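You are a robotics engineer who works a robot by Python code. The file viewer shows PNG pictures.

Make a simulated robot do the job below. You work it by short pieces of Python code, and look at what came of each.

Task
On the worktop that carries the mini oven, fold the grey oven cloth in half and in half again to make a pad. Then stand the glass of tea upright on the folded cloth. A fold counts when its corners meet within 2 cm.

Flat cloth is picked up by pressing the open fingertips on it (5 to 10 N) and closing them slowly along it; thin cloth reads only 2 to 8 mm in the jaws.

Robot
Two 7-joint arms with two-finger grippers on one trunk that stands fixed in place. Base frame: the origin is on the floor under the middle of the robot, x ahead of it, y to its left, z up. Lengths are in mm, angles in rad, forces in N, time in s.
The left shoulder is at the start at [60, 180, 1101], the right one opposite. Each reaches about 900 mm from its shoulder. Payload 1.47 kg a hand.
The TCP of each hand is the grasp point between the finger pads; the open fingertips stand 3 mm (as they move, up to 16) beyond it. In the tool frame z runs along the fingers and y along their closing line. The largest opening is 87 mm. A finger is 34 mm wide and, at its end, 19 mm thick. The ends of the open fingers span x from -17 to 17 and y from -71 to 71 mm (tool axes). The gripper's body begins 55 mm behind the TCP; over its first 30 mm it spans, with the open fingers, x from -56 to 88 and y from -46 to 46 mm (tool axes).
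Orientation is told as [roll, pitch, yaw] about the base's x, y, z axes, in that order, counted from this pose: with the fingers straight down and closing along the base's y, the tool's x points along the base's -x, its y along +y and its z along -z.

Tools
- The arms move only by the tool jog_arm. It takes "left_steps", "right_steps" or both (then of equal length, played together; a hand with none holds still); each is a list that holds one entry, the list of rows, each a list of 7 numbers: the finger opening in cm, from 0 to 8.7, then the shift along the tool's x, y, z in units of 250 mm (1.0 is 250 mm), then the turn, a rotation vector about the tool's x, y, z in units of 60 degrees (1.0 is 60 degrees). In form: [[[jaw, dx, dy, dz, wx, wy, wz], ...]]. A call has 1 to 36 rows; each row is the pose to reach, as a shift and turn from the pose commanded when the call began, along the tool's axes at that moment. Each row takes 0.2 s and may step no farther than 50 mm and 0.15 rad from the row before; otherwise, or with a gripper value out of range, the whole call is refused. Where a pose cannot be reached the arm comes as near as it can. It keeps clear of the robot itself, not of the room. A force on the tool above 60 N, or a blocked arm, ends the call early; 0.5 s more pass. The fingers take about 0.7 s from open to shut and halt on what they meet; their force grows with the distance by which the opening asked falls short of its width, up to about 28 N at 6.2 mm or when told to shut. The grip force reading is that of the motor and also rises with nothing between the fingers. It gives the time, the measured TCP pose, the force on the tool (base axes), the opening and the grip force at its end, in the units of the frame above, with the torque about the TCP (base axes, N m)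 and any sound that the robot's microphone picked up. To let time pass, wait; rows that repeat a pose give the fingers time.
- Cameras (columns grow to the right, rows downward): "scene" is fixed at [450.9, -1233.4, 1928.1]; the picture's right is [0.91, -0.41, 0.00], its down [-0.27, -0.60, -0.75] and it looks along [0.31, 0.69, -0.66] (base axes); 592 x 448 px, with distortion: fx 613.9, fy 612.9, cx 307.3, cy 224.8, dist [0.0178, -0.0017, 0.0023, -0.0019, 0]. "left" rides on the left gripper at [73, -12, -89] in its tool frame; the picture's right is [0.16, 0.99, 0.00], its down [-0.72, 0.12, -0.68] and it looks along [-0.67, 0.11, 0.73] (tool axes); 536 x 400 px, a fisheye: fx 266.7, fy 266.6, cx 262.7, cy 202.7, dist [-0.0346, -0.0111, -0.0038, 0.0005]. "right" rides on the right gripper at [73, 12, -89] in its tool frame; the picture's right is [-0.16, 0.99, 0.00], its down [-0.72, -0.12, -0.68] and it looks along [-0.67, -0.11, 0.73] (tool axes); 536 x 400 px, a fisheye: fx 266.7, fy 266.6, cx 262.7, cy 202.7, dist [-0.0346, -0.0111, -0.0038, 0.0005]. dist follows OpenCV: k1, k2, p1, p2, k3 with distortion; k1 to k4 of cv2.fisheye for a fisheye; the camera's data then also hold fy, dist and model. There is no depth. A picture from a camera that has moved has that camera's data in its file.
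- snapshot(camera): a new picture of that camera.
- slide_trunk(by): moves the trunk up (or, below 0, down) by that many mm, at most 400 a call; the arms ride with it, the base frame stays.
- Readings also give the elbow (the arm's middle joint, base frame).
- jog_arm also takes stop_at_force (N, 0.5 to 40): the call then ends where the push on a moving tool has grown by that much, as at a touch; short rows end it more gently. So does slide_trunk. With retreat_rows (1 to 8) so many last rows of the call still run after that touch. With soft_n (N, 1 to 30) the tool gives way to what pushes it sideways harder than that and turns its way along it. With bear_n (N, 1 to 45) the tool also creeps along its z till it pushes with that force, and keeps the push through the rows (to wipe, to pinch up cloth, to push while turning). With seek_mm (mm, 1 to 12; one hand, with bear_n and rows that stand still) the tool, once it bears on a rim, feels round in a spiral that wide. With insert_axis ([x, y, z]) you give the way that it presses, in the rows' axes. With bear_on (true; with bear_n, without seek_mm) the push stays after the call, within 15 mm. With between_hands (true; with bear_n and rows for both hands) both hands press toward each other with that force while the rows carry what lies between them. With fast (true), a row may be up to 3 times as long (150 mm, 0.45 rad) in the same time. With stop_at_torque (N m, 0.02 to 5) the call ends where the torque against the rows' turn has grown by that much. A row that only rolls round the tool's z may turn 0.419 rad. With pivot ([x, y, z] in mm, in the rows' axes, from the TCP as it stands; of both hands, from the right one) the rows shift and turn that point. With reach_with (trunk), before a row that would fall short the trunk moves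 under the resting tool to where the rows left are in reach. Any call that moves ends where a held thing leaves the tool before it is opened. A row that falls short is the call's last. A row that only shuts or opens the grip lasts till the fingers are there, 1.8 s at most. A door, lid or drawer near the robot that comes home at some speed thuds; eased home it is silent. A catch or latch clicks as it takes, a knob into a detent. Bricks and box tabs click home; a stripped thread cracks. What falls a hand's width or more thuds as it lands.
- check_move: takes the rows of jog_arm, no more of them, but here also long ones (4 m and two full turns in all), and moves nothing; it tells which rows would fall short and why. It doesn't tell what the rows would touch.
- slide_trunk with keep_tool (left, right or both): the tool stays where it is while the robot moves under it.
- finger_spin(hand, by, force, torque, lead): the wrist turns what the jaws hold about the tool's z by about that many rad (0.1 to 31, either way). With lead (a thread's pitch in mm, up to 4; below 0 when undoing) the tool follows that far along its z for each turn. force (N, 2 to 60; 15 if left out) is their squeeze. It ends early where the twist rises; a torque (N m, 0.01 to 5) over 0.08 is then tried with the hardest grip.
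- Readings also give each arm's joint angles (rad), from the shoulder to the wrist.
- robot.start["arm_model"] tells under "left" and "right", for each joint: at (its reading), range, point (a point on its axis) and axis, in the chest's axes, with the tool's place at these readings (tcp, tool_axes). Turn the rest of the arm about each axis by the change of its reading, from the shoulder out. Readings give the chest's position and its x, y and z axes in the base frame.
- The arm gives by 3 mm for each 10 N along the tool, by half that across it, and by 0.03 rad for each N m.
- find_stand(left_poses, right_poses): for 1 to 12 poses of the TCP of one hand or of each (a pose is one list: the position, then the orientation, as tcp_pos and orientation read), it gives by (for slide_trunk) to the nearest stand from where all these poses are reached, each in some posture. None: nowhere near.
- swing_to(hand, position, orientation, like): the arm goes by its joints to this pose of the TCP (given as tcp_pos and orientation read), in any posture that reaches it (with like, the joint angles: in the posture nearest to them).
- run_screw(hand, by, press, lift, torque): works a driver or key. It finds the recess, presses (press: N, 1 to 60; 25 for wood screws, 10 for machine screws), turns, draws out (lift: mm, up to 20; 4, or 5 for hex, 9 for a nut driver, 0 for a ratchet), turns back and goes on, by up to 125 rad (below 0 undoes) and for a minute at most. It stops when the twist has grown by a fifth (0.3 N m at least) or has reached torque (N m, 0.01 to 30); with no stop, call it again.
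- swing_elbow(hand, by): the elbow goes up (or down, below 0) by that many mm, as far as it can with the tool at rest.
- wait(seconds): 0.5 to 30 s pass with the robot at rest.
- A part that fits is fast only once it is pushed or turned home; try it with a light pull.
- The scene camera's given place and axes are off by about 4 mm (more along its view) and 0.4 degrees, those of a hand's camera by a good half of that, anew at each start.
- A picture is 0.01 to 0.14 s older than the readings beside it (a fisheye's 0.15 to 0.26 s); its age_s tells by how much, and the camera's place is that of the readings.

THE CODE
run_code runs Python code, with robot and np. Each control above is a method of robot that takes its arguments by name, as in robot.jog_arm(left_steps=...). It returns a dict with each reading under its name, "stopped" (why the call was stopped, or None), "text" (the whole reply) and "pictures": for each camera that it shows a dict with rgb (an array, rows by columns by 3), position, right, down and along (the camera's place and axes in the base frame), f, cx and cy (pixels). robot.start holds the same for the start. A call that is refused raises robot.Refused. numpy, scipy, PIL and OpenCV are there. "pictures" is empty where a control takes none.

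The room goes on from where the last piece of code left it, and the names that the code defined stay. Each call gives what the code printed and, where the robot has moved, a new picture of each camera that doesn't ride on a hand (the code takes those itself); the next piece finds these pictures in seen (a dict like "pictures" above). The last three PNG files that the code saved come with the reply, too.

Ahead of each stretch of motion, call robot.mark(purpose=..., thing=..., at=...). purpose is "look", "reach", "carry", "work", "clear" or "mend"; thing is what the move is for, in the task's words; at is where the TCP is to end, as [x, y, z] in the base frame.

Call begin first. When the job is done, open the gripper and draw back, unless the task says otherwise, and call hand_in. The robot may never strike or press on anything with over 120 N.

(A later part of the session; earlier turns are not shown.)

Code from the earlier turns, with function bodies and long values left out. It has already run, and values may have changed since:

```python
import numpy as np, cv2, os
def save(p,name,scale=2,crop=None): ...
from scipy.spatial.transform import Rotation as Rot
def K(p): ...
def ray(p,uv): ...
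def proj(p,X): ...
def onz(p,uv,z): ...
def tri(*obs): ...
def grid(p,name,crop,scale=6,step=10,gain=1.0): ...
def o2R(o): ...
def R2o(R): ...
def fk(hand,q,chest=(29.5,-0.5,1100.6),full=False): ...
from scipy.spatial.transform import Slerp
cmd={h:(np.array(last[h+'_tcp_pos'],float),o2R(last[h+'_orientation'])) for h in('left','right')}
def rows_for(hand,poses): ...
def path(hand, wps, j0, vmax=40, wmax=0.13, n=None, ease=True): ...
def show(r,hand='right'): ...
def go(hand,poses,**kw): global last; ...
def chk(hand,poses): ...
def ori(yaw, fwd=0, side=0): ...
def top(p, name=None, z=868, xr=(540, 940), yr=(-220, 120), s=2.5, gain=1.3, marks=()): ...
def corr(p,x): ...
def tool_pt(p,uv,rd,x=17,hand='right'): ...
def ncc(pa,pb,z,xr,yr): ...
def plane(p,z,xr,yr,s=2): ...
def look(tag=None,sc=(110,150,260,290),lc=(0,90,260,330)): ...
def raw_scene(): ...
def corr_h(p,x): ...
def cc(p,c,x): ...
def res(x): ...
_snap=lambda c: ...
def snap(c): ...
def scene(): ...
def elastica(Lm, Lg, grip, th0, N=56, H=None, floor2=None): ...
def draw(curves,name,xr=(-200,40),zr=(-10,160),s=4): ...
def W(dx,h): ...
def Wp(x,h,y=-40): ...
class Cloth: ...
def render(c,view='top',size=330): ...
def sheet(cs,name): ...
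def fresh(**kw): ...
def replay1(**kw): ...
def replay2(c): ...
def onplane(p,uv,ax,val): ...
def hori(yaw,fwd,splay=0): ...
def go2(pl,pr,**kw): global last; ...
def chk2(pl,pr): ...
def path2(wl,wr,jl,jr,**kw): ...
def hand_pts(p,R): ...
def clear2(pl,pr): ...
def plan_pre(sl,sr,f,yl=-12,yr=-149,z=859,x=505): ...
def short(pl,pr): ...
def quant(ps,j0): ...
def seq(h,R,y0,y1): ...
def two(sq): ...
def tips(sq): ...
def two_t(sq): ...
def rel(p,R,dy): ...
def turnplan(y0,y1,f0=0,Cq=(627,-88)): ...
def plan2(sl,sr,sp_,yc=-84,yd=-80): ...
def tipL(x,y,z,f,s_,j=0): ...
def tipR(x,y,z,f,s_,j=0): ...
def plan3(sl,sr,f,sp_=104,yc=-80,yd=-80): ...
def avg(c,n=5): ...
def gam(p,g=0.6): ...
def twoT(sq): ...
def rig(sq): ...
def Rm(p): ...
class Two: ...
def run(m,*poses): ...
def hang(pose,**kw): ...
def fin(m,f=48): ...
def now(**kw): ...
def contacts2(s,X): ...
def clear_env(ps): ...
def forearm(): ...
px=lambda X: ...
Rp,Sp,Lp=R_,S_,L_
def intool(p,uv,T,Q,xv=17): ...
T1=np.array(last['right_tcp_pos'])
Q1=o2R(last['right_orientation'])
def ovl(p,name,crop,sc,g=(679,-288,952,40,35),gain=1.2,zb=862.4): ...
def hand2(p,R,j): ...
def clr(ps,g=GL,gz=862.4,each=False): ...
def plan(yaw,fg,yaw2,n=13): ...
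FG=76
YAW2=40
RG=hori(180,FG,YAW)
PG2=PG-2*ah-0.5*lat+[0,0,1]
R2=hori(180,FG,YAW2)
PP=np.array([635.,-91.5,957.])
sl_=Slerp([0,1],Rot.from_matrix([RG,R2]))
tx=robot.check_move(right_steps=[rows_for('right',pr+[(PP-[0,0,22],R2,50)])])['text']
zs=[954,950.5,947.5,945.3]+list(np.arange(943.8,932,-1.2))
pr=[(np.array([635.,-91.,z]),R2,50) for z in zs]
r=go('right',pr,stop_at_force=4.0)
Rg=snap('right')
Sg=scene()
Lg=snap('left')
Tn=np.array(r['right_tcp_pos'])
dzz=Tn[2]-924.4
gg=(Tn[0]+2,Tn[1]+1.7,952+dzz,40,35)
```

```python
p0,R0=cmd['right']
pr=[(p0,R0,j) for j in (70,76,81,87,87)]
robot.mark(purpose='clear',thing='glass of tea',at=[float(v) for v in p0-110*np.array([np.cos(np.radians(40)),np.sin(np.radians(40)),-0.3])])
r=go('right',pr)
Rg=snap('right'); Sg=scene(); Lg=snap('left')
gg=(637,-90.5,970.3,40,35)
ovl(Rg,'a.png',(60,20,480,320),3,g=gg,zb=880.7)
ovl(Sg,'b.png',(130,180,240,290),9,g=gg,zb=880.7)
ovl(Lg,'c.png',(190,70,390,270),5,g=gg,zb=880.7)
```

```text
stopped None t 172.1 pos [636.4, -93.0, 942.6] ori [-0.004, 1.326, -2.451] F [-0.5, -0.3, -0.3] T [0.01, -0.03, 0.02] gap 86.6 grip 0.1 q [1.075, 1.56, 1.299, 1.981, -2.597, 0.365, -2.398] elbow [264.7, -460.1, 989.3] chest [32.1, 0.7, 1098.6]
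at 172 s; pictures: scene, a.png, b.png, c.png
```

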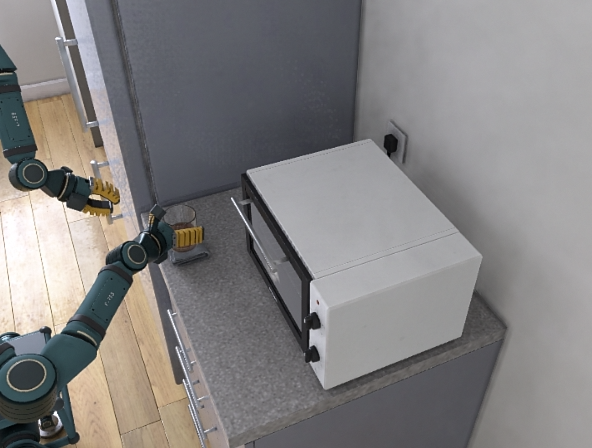

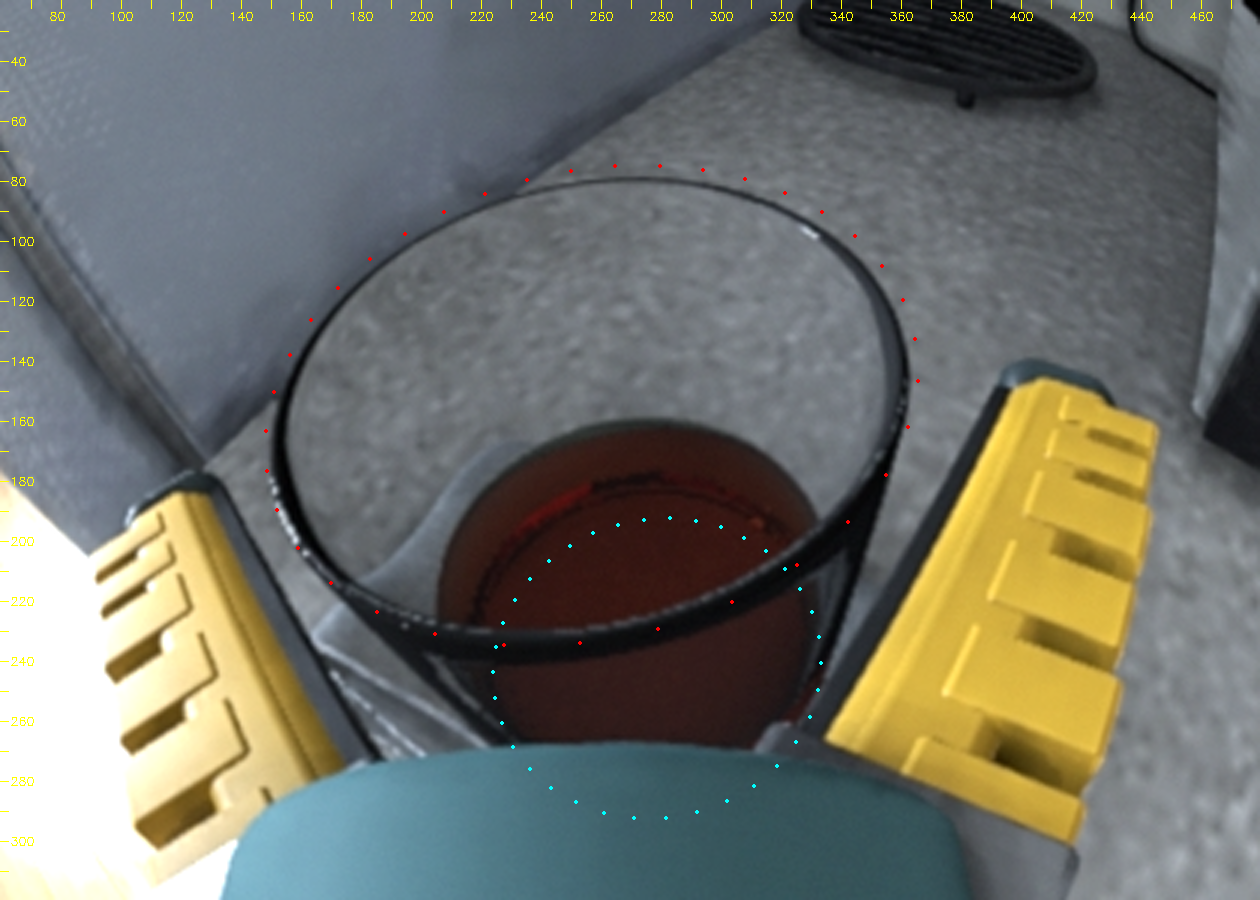

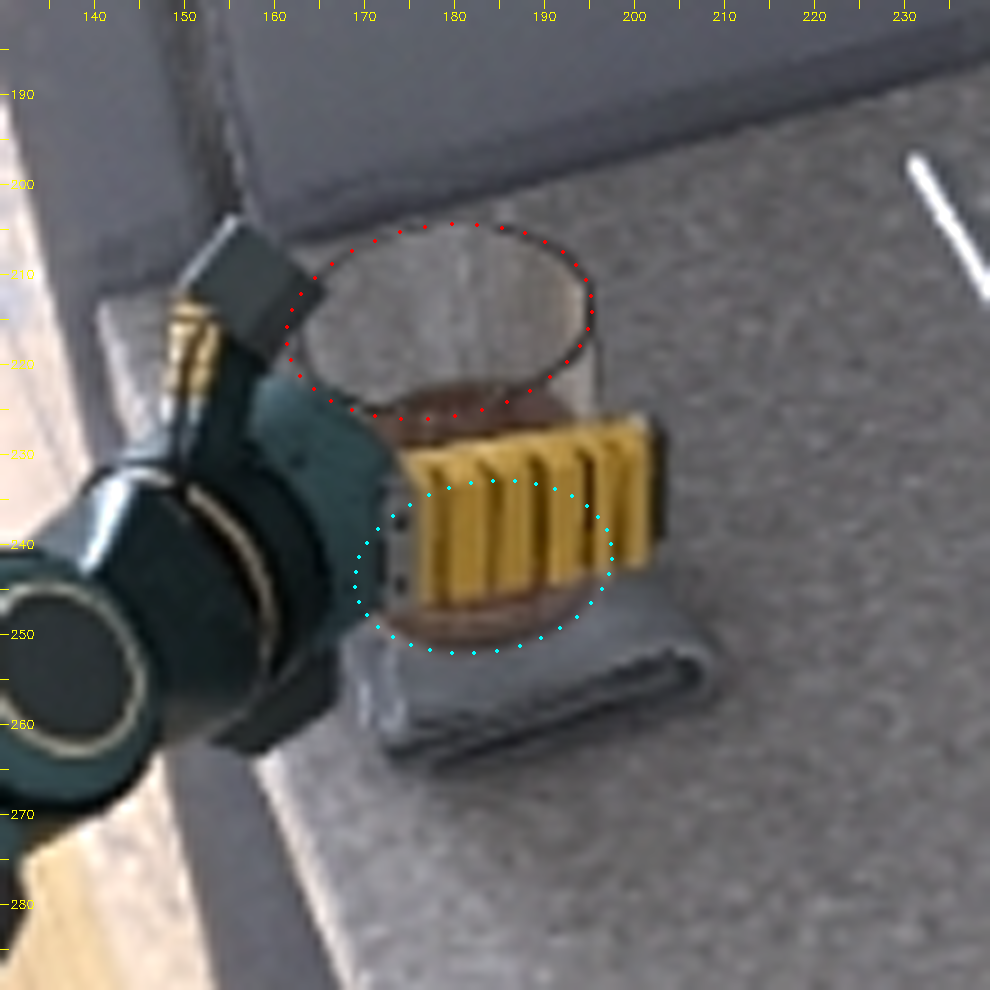

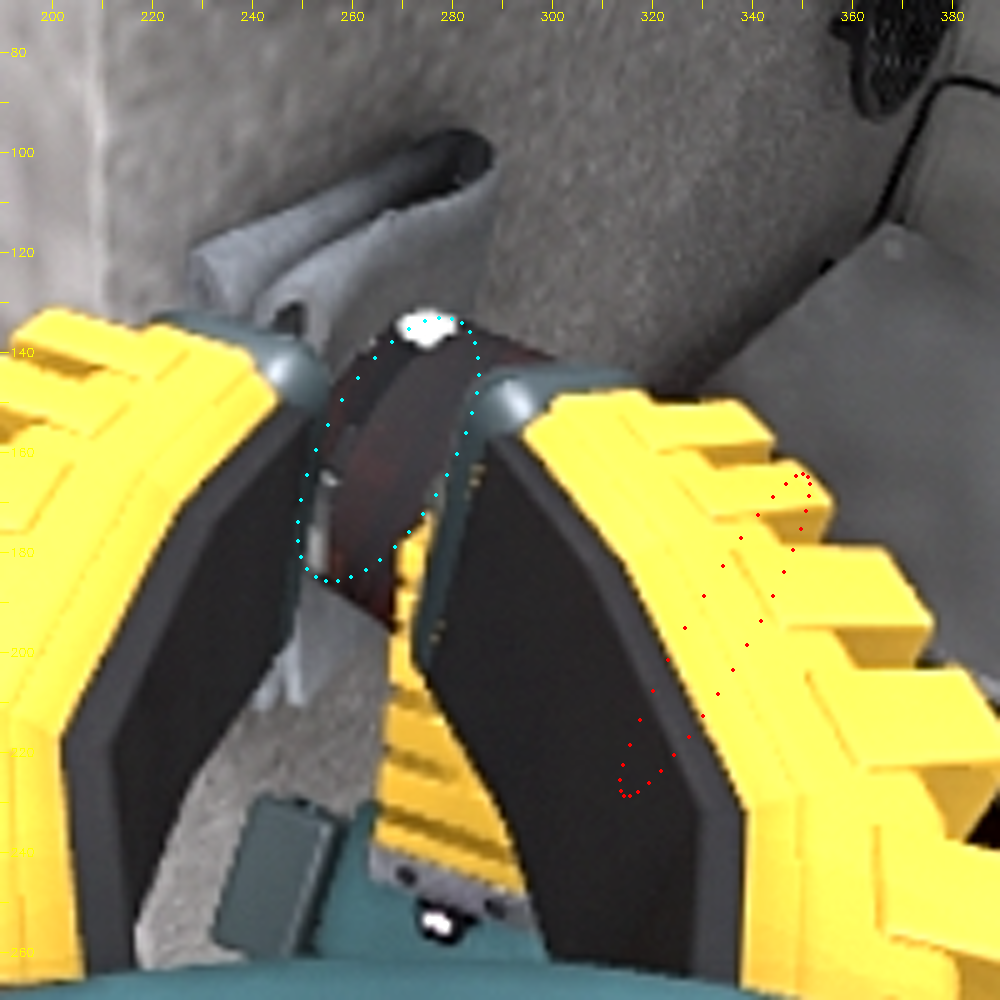

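```python
a2=np.array([np.cos(np.radians(40)),np.sin(np.radians(40)),0])
pr=path('right',[(p0-50*a2+[0,0,7],R0,87),(p0-140*a2+[0,0,18],R0,87)],87,vmax=22)
clr(pr,g=(637,-90.5),gz=880.7)
tx=robot.check_move(right_steps=[rows_for('right',pr)])['text']; print(tx)
if tx.startswith('every'):
    robot.mark(purpose='clear',thing='glass of tea',at=[float(v) for v in pr[-1][0]])
    r=go('right',pr)
    Rg=snap('right'); Sg=scene(); Lg=snap('left')
    ovl(Rg,'a.png',(170,0,370,200),5,g=gg,zb=880.7)
    ovl(Sg,'b.png',(140,190,230,280),11,g=gg,zb=880.7)
    ovl(Lg,'c.png',(190,70,390,270),5,g=gg,zb=880.7)
```

```text
worktop,pad,oven,handle,glass,left [ 40.  14.  93. 130.   5.  81.]
every row is in reach
stopped None t 174.4 pos [529.1, -182.8, 957.3] ori [-0.004, 1.326, -2.452] F [-0.3, -0.5, -0.2] T [-0.04, -0.01, 0.03] gap 86.6 grip 0.0 q [1.449, 1.372, 1.306, 2.283, -2.559, 0.239, -2.384] elbow [137.9, -530.2, 1036.9] chest [32.1, 0.7, 1098.6]
at 174 s; pictures: scene, a.png, b.png, c.png
```

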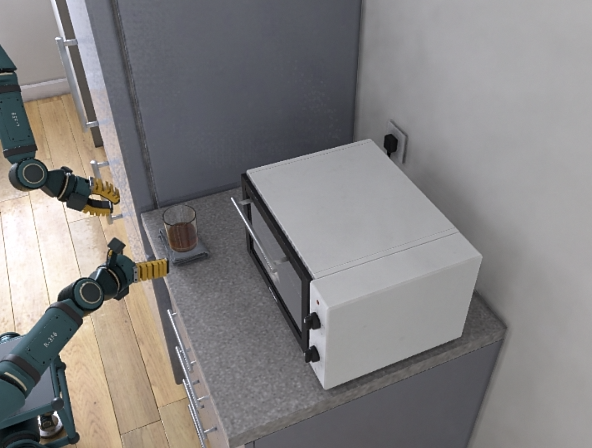

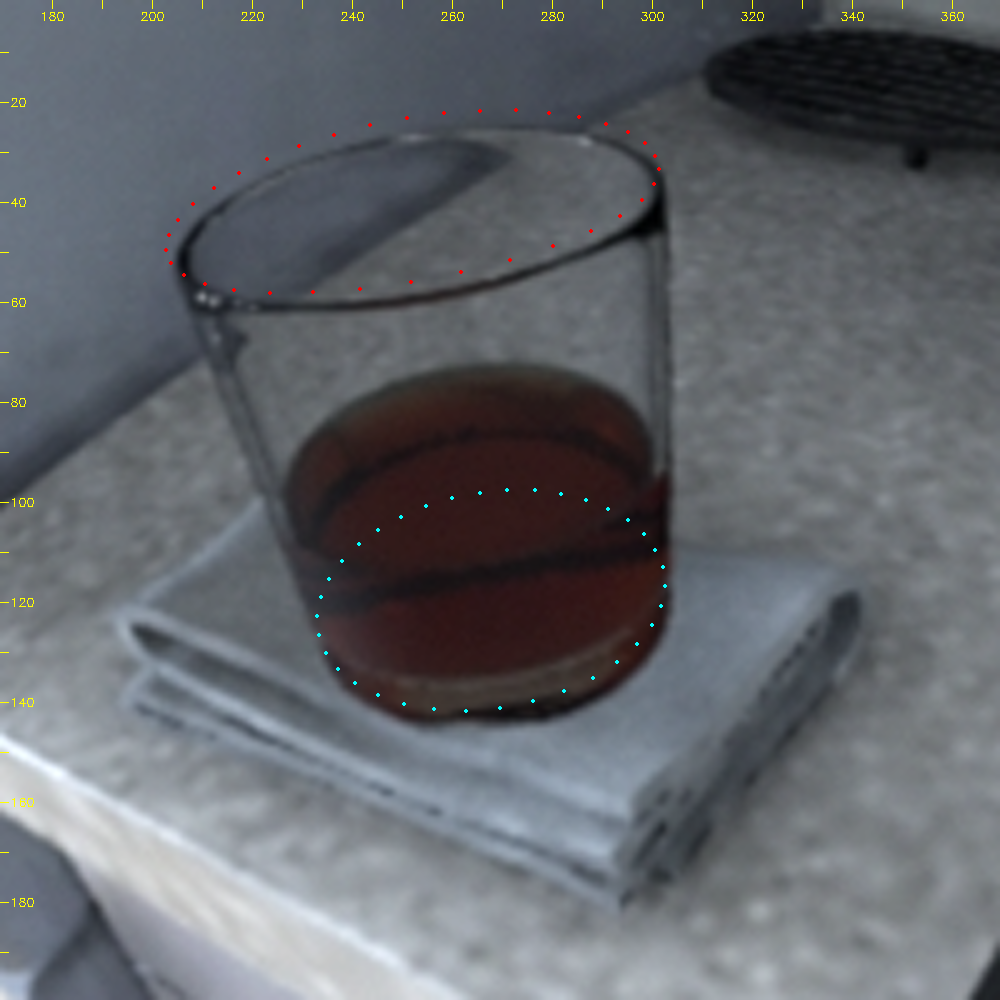

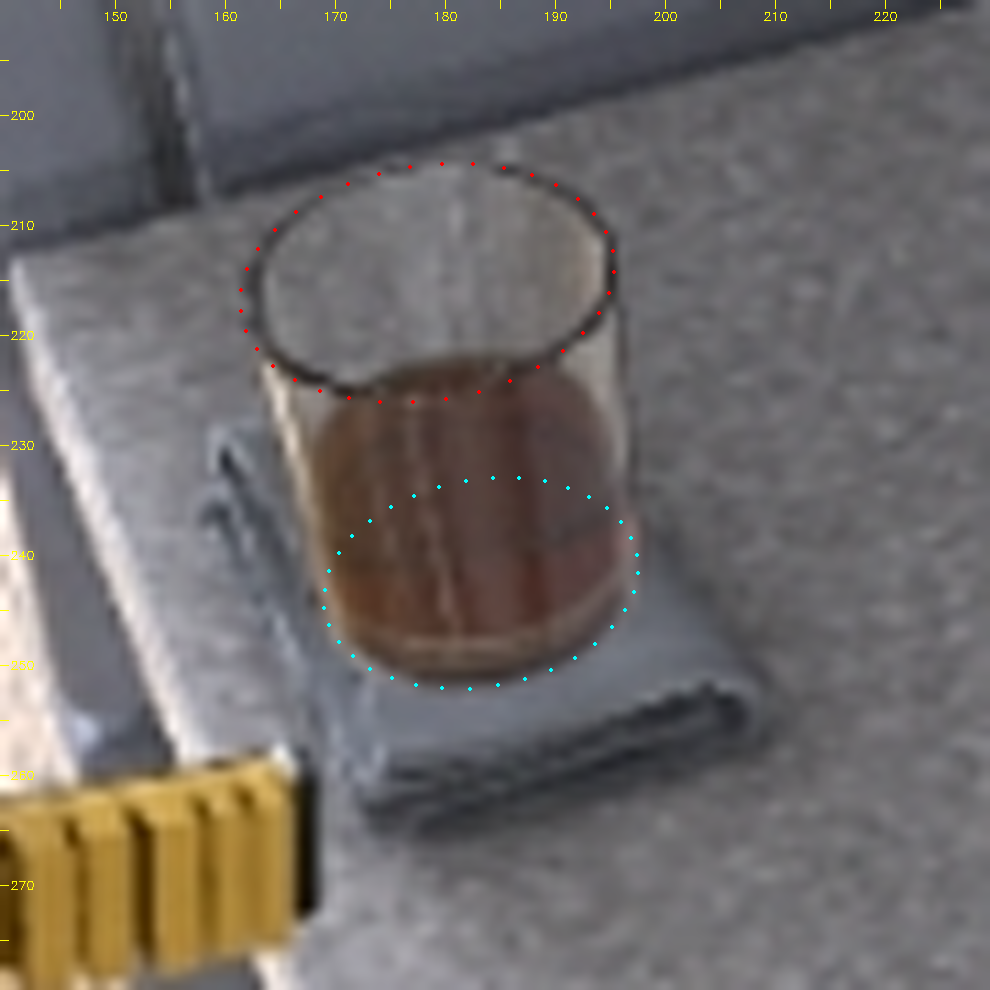

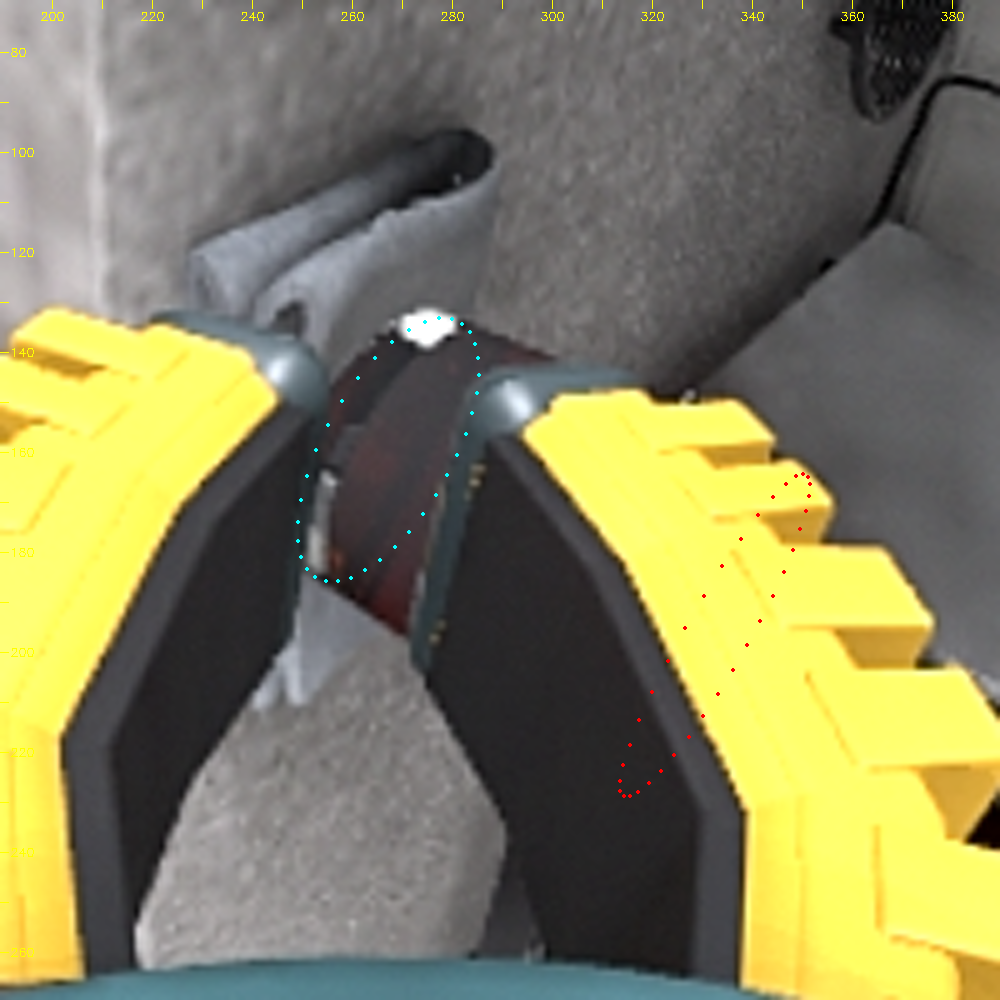

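```python
r=robot.wait(seconds=3); print(r['text'][-200:])
def mean_pic(f,n=6):
    ps=[f() for _ in range(n)]; p_=dict(ps[0]); p_['rgb']=np.mean([q['rgb'].astype(float) for q in ps],0).round().astype(np.uint8); return p_
Rf=mean_pic(lambda:snap('right')); Sf=mean_pic(scene); Lf=mean_pic(lambda:snap('left'))
grid(Rf,'a.png',(270,135,330,195),16,5,gain=1.7)
grid(Sf,'b.png',(160,245,195,275),28,5,gain=1.6)
grid(Lf,'c.png',(230,188,265,220),26,5,gain=1.3)
print('rim change',np.abs(Rf['rgb'][15:150,195:310].astype(float)-Rg['rgb'][15:150,195:310]).mean())
```

```text
4]
right_elbow: [137.9, -530.2, 1036.9]
trunk travel left (down, up): [-99.0, 131.0]
chest position: [32.1, 0.7, 1098.6]
chest axes: [[1.0, 0.0, 0.0], [0.0, 1.0, 0.0], [0.0, 0.0, 1.0]]
stops so far: 1
rim change 5.079398819108964
at 177 s; pictures: scene, a.png, b.png, c.png
```

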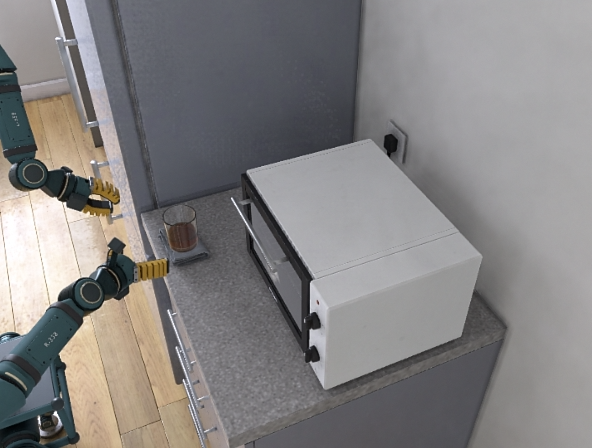

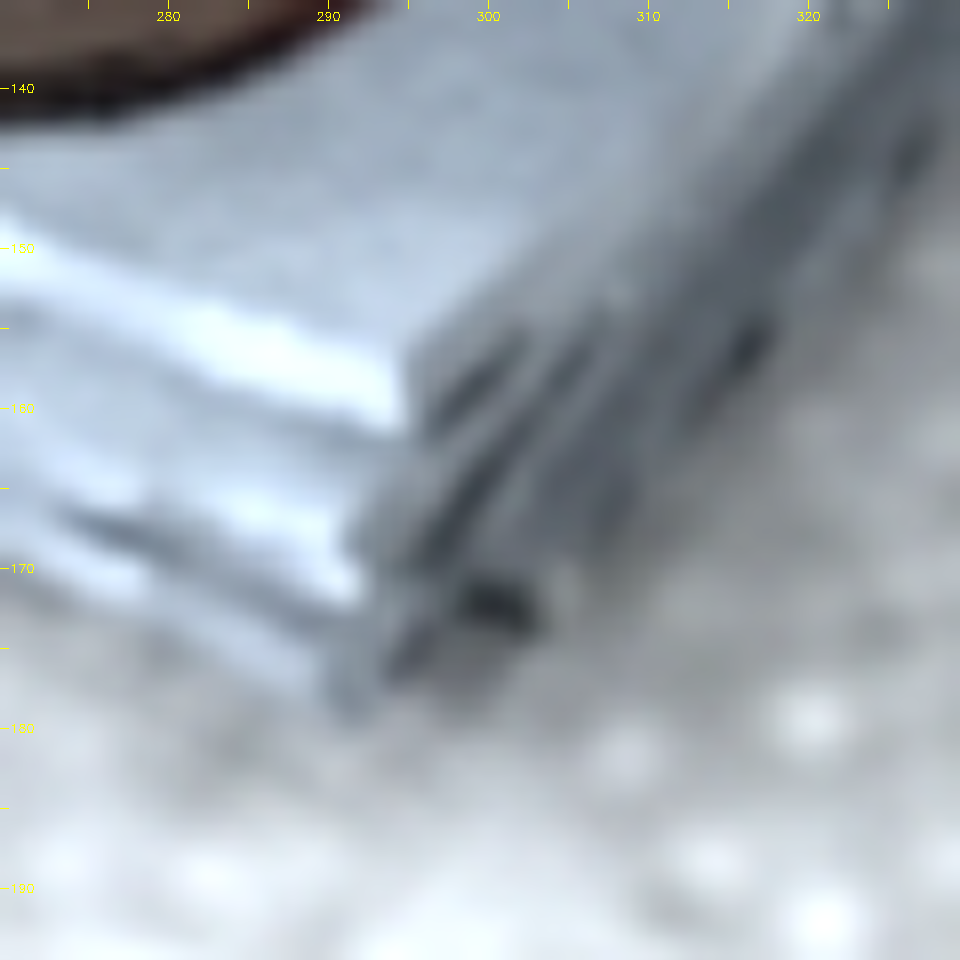

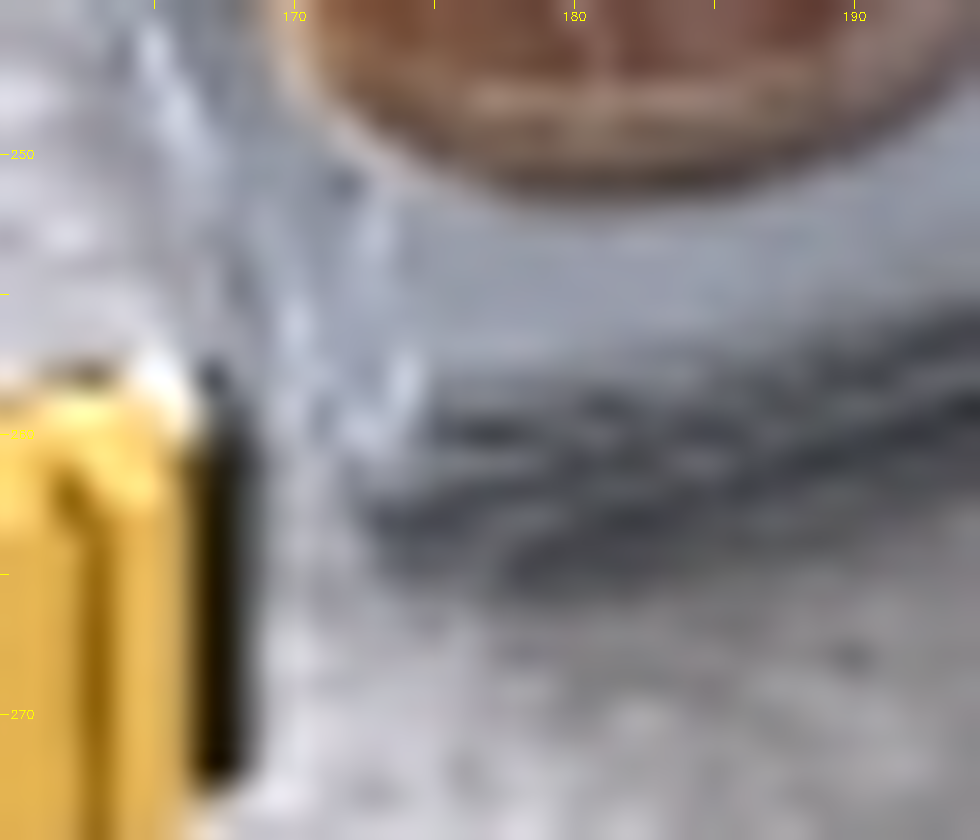

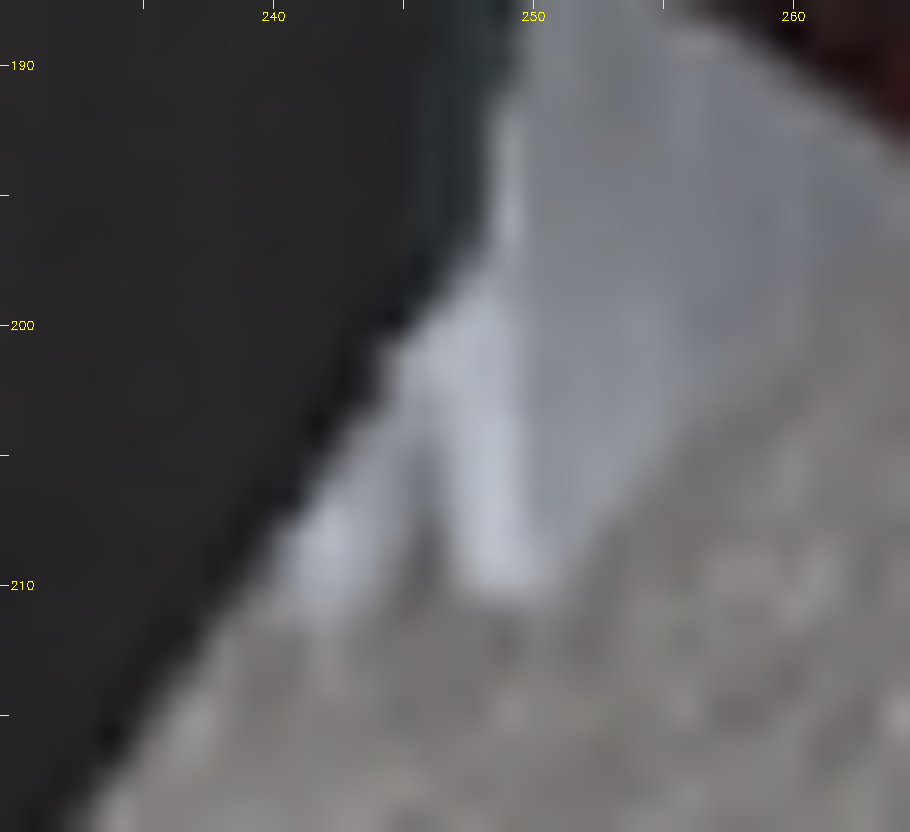

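```python
c4=tri((Rf,(294.8,159.3)),(Lf,(249,210.7)),(Sf,(174.3,259.3))); c3=tri((Rf,(291.7,169.8)),(Lf,(242,211.5)),(Sf,(172.8,261.5)))
print('l4',c4,'l3',c3)
print('l4 RL',tri((Rf,(294.8,159.3)),(Lf,(249,210.7))),'l3 RL',tri((Rf,(291.7,169.8)),(Lf,(242,211.5))))
print('l4 R,Rp',tri((Rf,(294.8,159.3)),(Rp,(258,98.5))))
c1=onz(Rf,(303.5,171.5),864.6); c2=onz(Rf,(290.7,177.5),869.5); print('l1',c1,'l2',c2)
C4=np.array([c1,c2,c3[0],c4[0]]); print(np.linalg.norm(C4[:,None]-C4[None],axis=2).round(1)); print(np.linalg.norm(C4[:,None,:2]-C4[None,:,:2],axis=2).round(1))
print('crease ends',tri((Rf,(193,123)),(Lf,(247.5,125.5))),tri((Rf,(194.5,138.5)),(Lf,(229.5,120.5))))
```

```text
l4 (array([ 599.8, -146.7,  886.2]), [np.float64(0.8), np.float64(0.2), np.float64(0.8)]) l3 (array([ 594.1, -147.3,  880.3]), [np.float64(1.4), np.float64(0.6), np.float64(2.0)])
l4 RL (array([ 600.1, -147.2,  885.6]), [np.float64(0.2), np.float64(0.2)]) l3 RL (array([ 593.6, -148. ,  879.5]), [np.float64(0.3), np.float64(0.3)])
l4 R,Rp (array([ 605. , -143.3,  878.3]), [np.float64(0.1), np.float64(0.1)])
l1 [ 606.6267 -150.5738  864.6   ] l2 [ 592.1973 -146.9798  869.5   ]
[[ 0.  15.7 20.4 23. ]
 [15.7  0.  11.  18.4]
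 [20.4 11.   0.   8.2]
 [23.  18.4  8.2  0. ]]
[[ 0.  14.9 12.9  7.8]
 [14.9  0.   1.9  7.6]
 [12.9  1.9  0.   5.7]
 [ 7.8  7.6  5.7  0. ]]
crease ends (array([593.3, -23.7, 882.5]), [np.float64(0.7), np.float64(0.7)]) (array([587.6, -23.3, 864.3]), [np.float64(0.3), np.float64(0.3)])
at 177 s; pictures: none, as the robot has not moved
```

```python
for s1 in ((177.0,265.0),(177.5,264.5),(177.0,264.3)):
    print('l1 RS',tri((Rf,(303.3,172)),(Sf,s1)))
for s4 in ((174.3,259.3),(174.3,259.0),(174.5,258.5)):
    print('l4 RS',tri((Rf,(294.8,159.3)),(Sf,s4)))
# camera check against the worktop's front edge and the glass
g_=Rf['rgb'].astype(float).mean(2)
for u in (200,230,260,290):
    vv=np.arange(140,240); e_=proj(Rf,np.c_[np.full(200,569.),np.linspace(-260,60,200),np.full(200,862.4)]); ve=np.interp(u,e_[::-1,0],e_[::-1,1]); w_=np.arange(int(ve)-8,int(ve)+9)
    print(u,round(ve,1),'brightest',w_[g_[w_,u].argmax()])
print('glass rim',[onz(Rf,uv,970.3).round(1).tolist() for uv in ((205,53),(302.5,38),(252,60),(262,25.5))])
print('glass base',[onz(Rf,uv,880.7).round(1).tolist() for uv in ((235,128),(303.5,120),(265,144.5))])
ovl(Rf,'a.png',(185,85,355,195),6,g=gg,zb=880.7,gain=1.6)
```

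```text
l1 RS (array([ 602.1, -153.3,  871.9]), [np.float64(0.9), np.float64(0.9)])
l1 RS (array([ 603.2, -152.5,  871.3]), [np.float64(1.6), np.float64(1.6)])
l1 RS (array([ 602. , -153.3,  873.2]), [np.float64(1.7), np.float64(1.7)])
l4 RS (array([ 599.4, -147.5,  887.3]), [np.float64(0.7), np.float64(0.7)])
l4 RS (array([ 599.3, -147.5,  887.8]), [np.float64(1.1), np.float64(1.1)])
l4 RS (array([ 599.8, -147. ,  888. ]), [np.float64(1.7), np.float64(1.7)])
200 160.1 brightest 163
230 176.4 brightest 180
260 192.9 brightest 199
290 209.5 brightest 215
glass rim [[601.4, -73.1, 970.3], [648.2, -131.3, 970.3], [601.1, -120.8, 970.3], [663.7, -80.9, 970.3]]
glass base [[609.3, -71.0, 880.7], [650.8, -124.1, 880.7], [604.9, -111.8, 880.7]]
at 177 s; pictures: a.png
```

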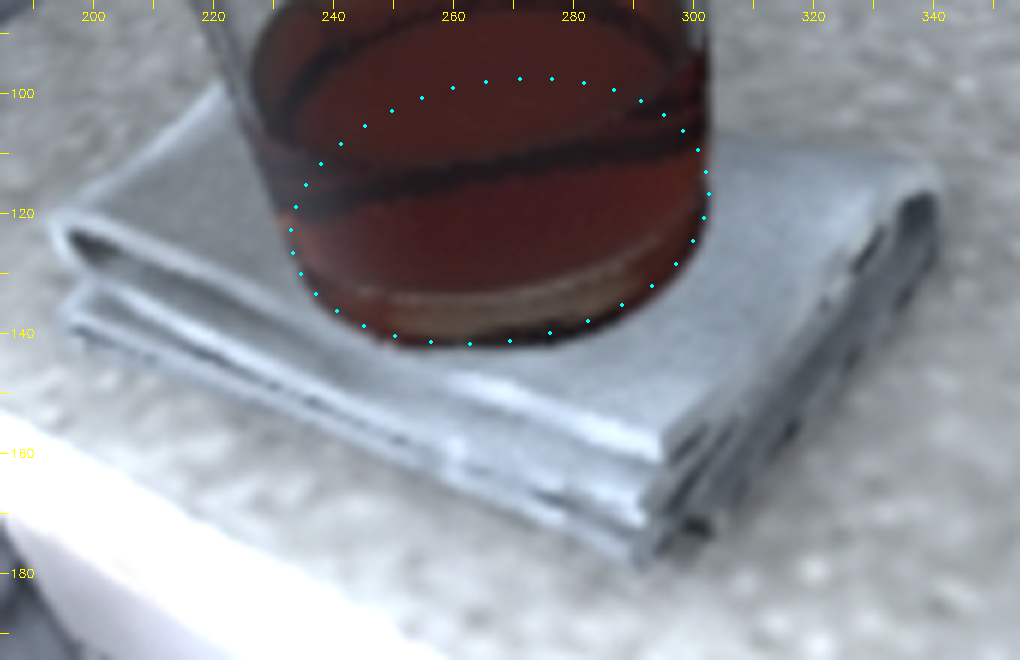

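```python
pL,RL_=cmd['left']
robot.mark(purpose='clear',thing='grey oven cloth',at=[float(v) for v in pL])
r=go('left',[(pL,RL_,87)])
Rf=mean_pic(lambda:snap('right'),8); Sf=mean_pic(scene,8); Lf=mean_pic(lambda:snap('left'),8)
grid(Lf,'a.png',(222,180,267,222),22,5,gain=1.3)
grid(Rf,'b.png',(275,145,320,187),22,5,gain=1.6)
ovl(Lf,'c.png',(195,80,395,260),5,g=gg,zb=880.7)
```

```text
stopped None t 178.4 pos [497.0, 25.3, 972.3] ori [0.912, 0.016, -1.673] F [-0.6, 0.2, -0.5] T [0.03, -0.02, 0.01] gap 87.1 grip 0.1 q [-0.052, 0.668, 0.408, 2.419, -2.416, 1.002, 0.798] elbow [312.7, 244.6, 1359.1] chest [32.1, 0.7, 1098.6]
at 178 s; pictures: scene, a.png, b.png, c.png
```

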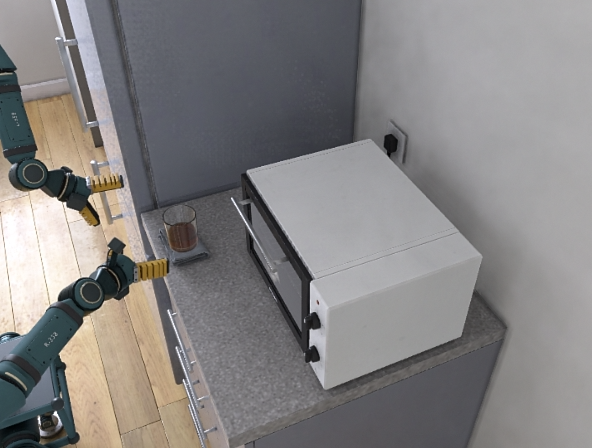

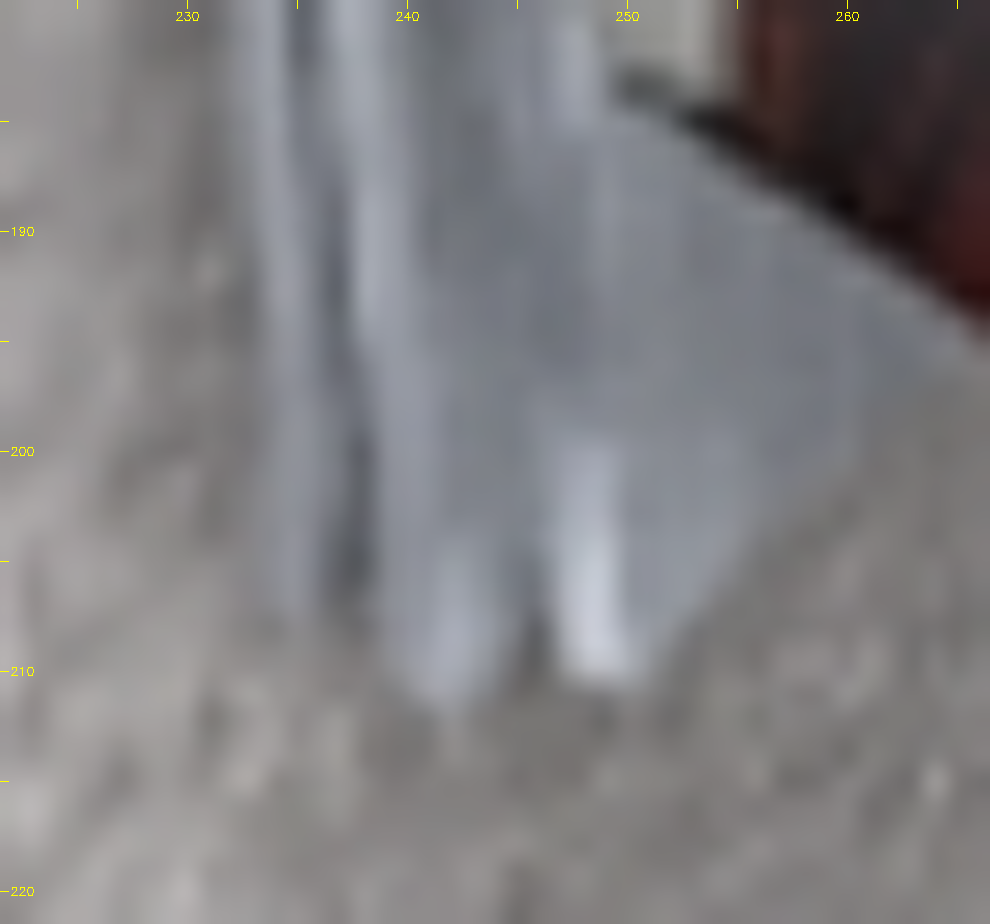

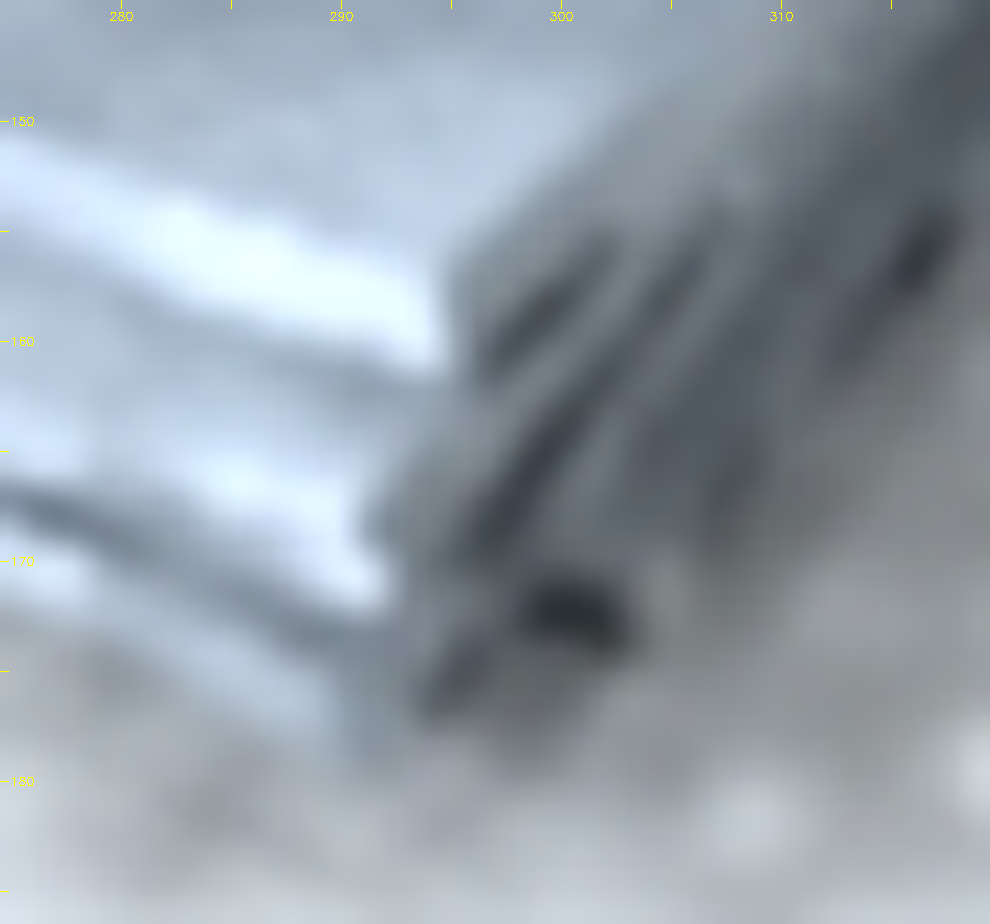

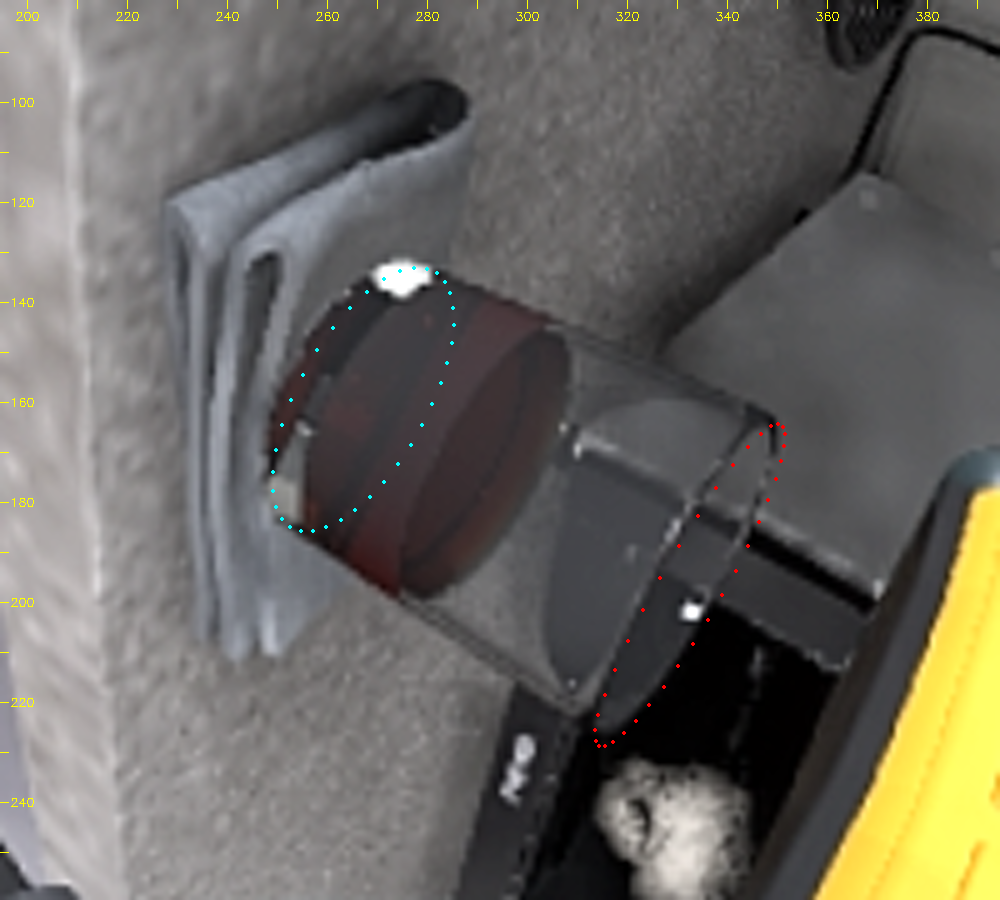

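```python
pp={'l2':((290.6,177.3),(234.7,207.8)),'l3':((291.7,169.9),(241.0,211.2)),'l4':((294.8,159.2),(248.8,210.6))}
Cs={k:tri((Rf,a),(Lf,b)) for k,(a,b) in pp.items()}; print(Cs)
for z in (864.6,866.5,868.5):
    c1=onz(Rf,(303.6,172.3),z); print(z,c1.round(1),[np.linalg.norm(c1-Cs[k][0]).round(1) for k in Cs])
print('edge check L',[onz(Lf,uv,862.4).round(1).tolist() for uv in ((210.5,100),(211.5,140),(214.5,200),(218,240))])
```

```text
{'l2': (array([ 591.9, -147. ,  869.6]), [np.float64(0.3), np.float64(0.3)]), 'l3': (array([ 593.5, -147.9,  878.6]), [np.float64(0.2), np.float64(0.2)]), 'l4': (array([ 600.1, -147.1,  885.4]), [np.float64(0.0), np.float64(0.0)])}
864.6 [ 605.9 -151.1  864.6] [np.float64(15.4), np.float64(19.0), np.float64(22.0)]
866.5 [ 604.6 -152.   866.5] [np.float64(14.0), np.float64(17.0), np.float64(20.0)]
868.5 [ 603.3 -152.9  868.5] [np.float64(12.9), np.float64(15.0), np.float64(18.2)]
edge check L [[565.2, 5.8, 862.4], [565.1, -35.9, 862.4], [564.8, -117.1, 862.4], [565.5, -197.0, 862.4]]
at 178 s; pictures: none, as the robot has not moved
```

```python
for w in (12,14,15,16,17):
    print(w,intool(Rp,(241,148),T1,Q1,w),intool(Rp,(252.5,205),T1,Q1,-w))
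HP=45; FP=55; RP=hori(180,FP,HP); hp=np.array([np.cos(np.radians(HP)),np.sin(np.radians(HP)),0]); lp=np.array([-hp[1],hp[0],0])
print(RP.round(2))
CP=np.array([600.1,-147.1,0])+5*hp
def tcp_for(zc,w=15,zt=10): return CP+[0,0,zc]-8*lp-RP@np.array([-w,0,zt])
hov=tcp_for(897)
Rm_=Slerp([0,1],Rot.from_matrix([cmd['right'][1],RP]))(0.65).as_matrix()
pr=quant(path('right',[((568,-181,946),Rm_,22),(hov,RP,0)],87,vmax=15,wmax=0.08),87)
print(len(pr),hov,[round(j) for p,R,j in pr]); clr(pr,g=(637,-90.5),gz=880.7,each=True)
dn=[(tcp_for(z),RP,0) for z in (885,875,868)]; clr(dn,g=(637,-90.5),gz=880.7,each=True)
print(robot.check_move(right_steps=[rows_for('right',pr+dn)])['text'])
```

```text
12 [12.  -6.  14.2] [-12.   -4.8   1.7]
14 [14.  -5.4 10.8] [-14.   -5.2   3.8]
15 [15.  -5.1  9.1] [-15.   -5.4   4.9]
16 [16.  -4.8  7.4] [-16.   -5.6   6. ]
17 [17.  -4.4  5.7] [-17.   -5.8   7. ]
[[ 0.41  0.71  0.58]
 [ 0.41 -0.71  0.58]
 [ 0.82 -0.   -0.57]]
10 [ 609.5838 -148.9299  915.023 ] [82, 68, 49, 30, 19, 14, 10, 5, 0, 0]
worktop,pad,oven,handle,glass,left [ 31.   5. 135. 113.   2. 114.]
[[ 81.  77.  72.  67.  61.  54.  47.  39.  33.  31.]
 [ 92.  83.  71.  55.  43.  32.  21.  13.   7.   5.]
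 [190. 184. 177. 171. 164. 156. 148. 141. 136. 135.]
 [178. 176. 174. 158. 144. 132. 123. 116. 113. 113.]
 [101.  88.  73.  60.  50.  40.  28.  15.   6.   2.]
 [114. 124. 136. 146. 153. 157. 154. 151. 148. 146.]]
worktop,pad,oven,handle,glass,left [  2.   0. 135. 117.   3. 150.]
[[ 19.   9.   2.]
 [  0.   0.   0.]
 [135. 135. 135.]
 [117. 122. 125.]
 [  3.   4.   4.]
 [150. 153. 152.]]
every row is in reach
at 178 s; pictures: scene
```

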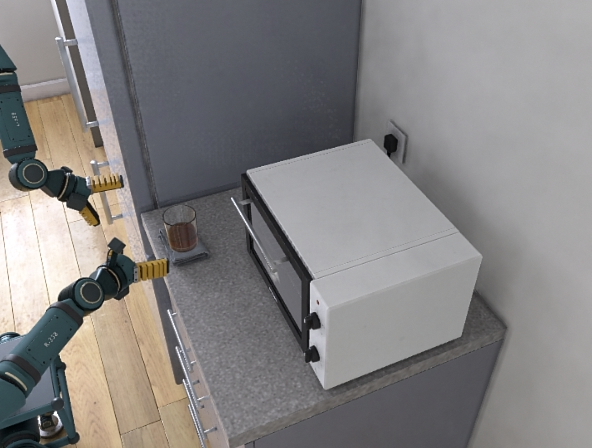

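```python
def tcp_for(zc,w=16,zt=8): return CP+[0,0,zc]-8*lp-RP@np.array([-w,0,zt])
hov=tcp_for(899)-7*hp
pr=quant(path('right',[((566,-183,946),Rm_,20),(hov,RP,0)],87,vmax=15,wmax=0.08),87)
clr(pr,g=(637,-90.5),gz=880.7)
robot.mark(purpose='reach',thing='grey oven cloth',at=[float(v) for v in tcp_for(886)])
r=go('right',pr)
Rh=mean_pic(lambda:snap('right'),3); Sh=mean_pic(scene,3); Lh=mean_pic(lambda:snap('left'),3)
ovl(Rh,'a.png',(130,20,400,270),4,g=gg,zb=880.7,gain=1.4)
ovl(Sh,'b.png',(140,200,220,285),11,g=gg,zb=880.7)
grid(Lh,'c.png',(215,165,305,265),10,5,gain=1.2)
Th=np.array(r['right_tcp_pos']);Qh=o2R(r['right_orientation'])
for x_ in (-16,16):
    for y_ in (-17,-8,0): q_=Th+Qh@[x_,y_,8]; print(x_,y_,q_.round(1),proj(Lh,q_).round(1),proj(Sh,q_).round(1))
```

```text
worktop,pad,oven,handle,glass,left [ 33.   7. 138. 114.   7. 114.]
stopped None t 180.8 pos [605.5, -149.7, 913.6] ori [0.003, 0.965, -2.35] F [1.0, 0.2, 0.5] T [0.02, 0.0, 0.02] gap 0.0 grip 18.1 q [0.904, 0.974, 0.873, 1.977, -2.241, 0.087, -2.306] elbow [274.3, -458.6, 1194.1] chest [32.1, 0.6, 1098.6]
-16 -17 [ 591.7 -139.5  895.9] [[251.1 214.8]] [[169.6 255.8]]
-16 -8 [ 598.1 -145.9  895.9] [[254.2 215.2]] [[173.  256.7]]
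-16 0 [ 603.7 -151.5  895.9] [[256.9 215.6]] [[175.9 257.5]]
16 -17 [ 604.5 -126.6  922.2] [[276.4 213.1]] [[171.9 242.9]]
16 -8 [ 610.9 -132.9  922.2] [[279.  213.5]] [[175.2 243.8]]
16 0 [ 616.5 -138.6  922.2] [[281.1 213.9]] [[178.2 244.6]]
at 181 s; pictures: scene, a.png, b.png, c.png
```

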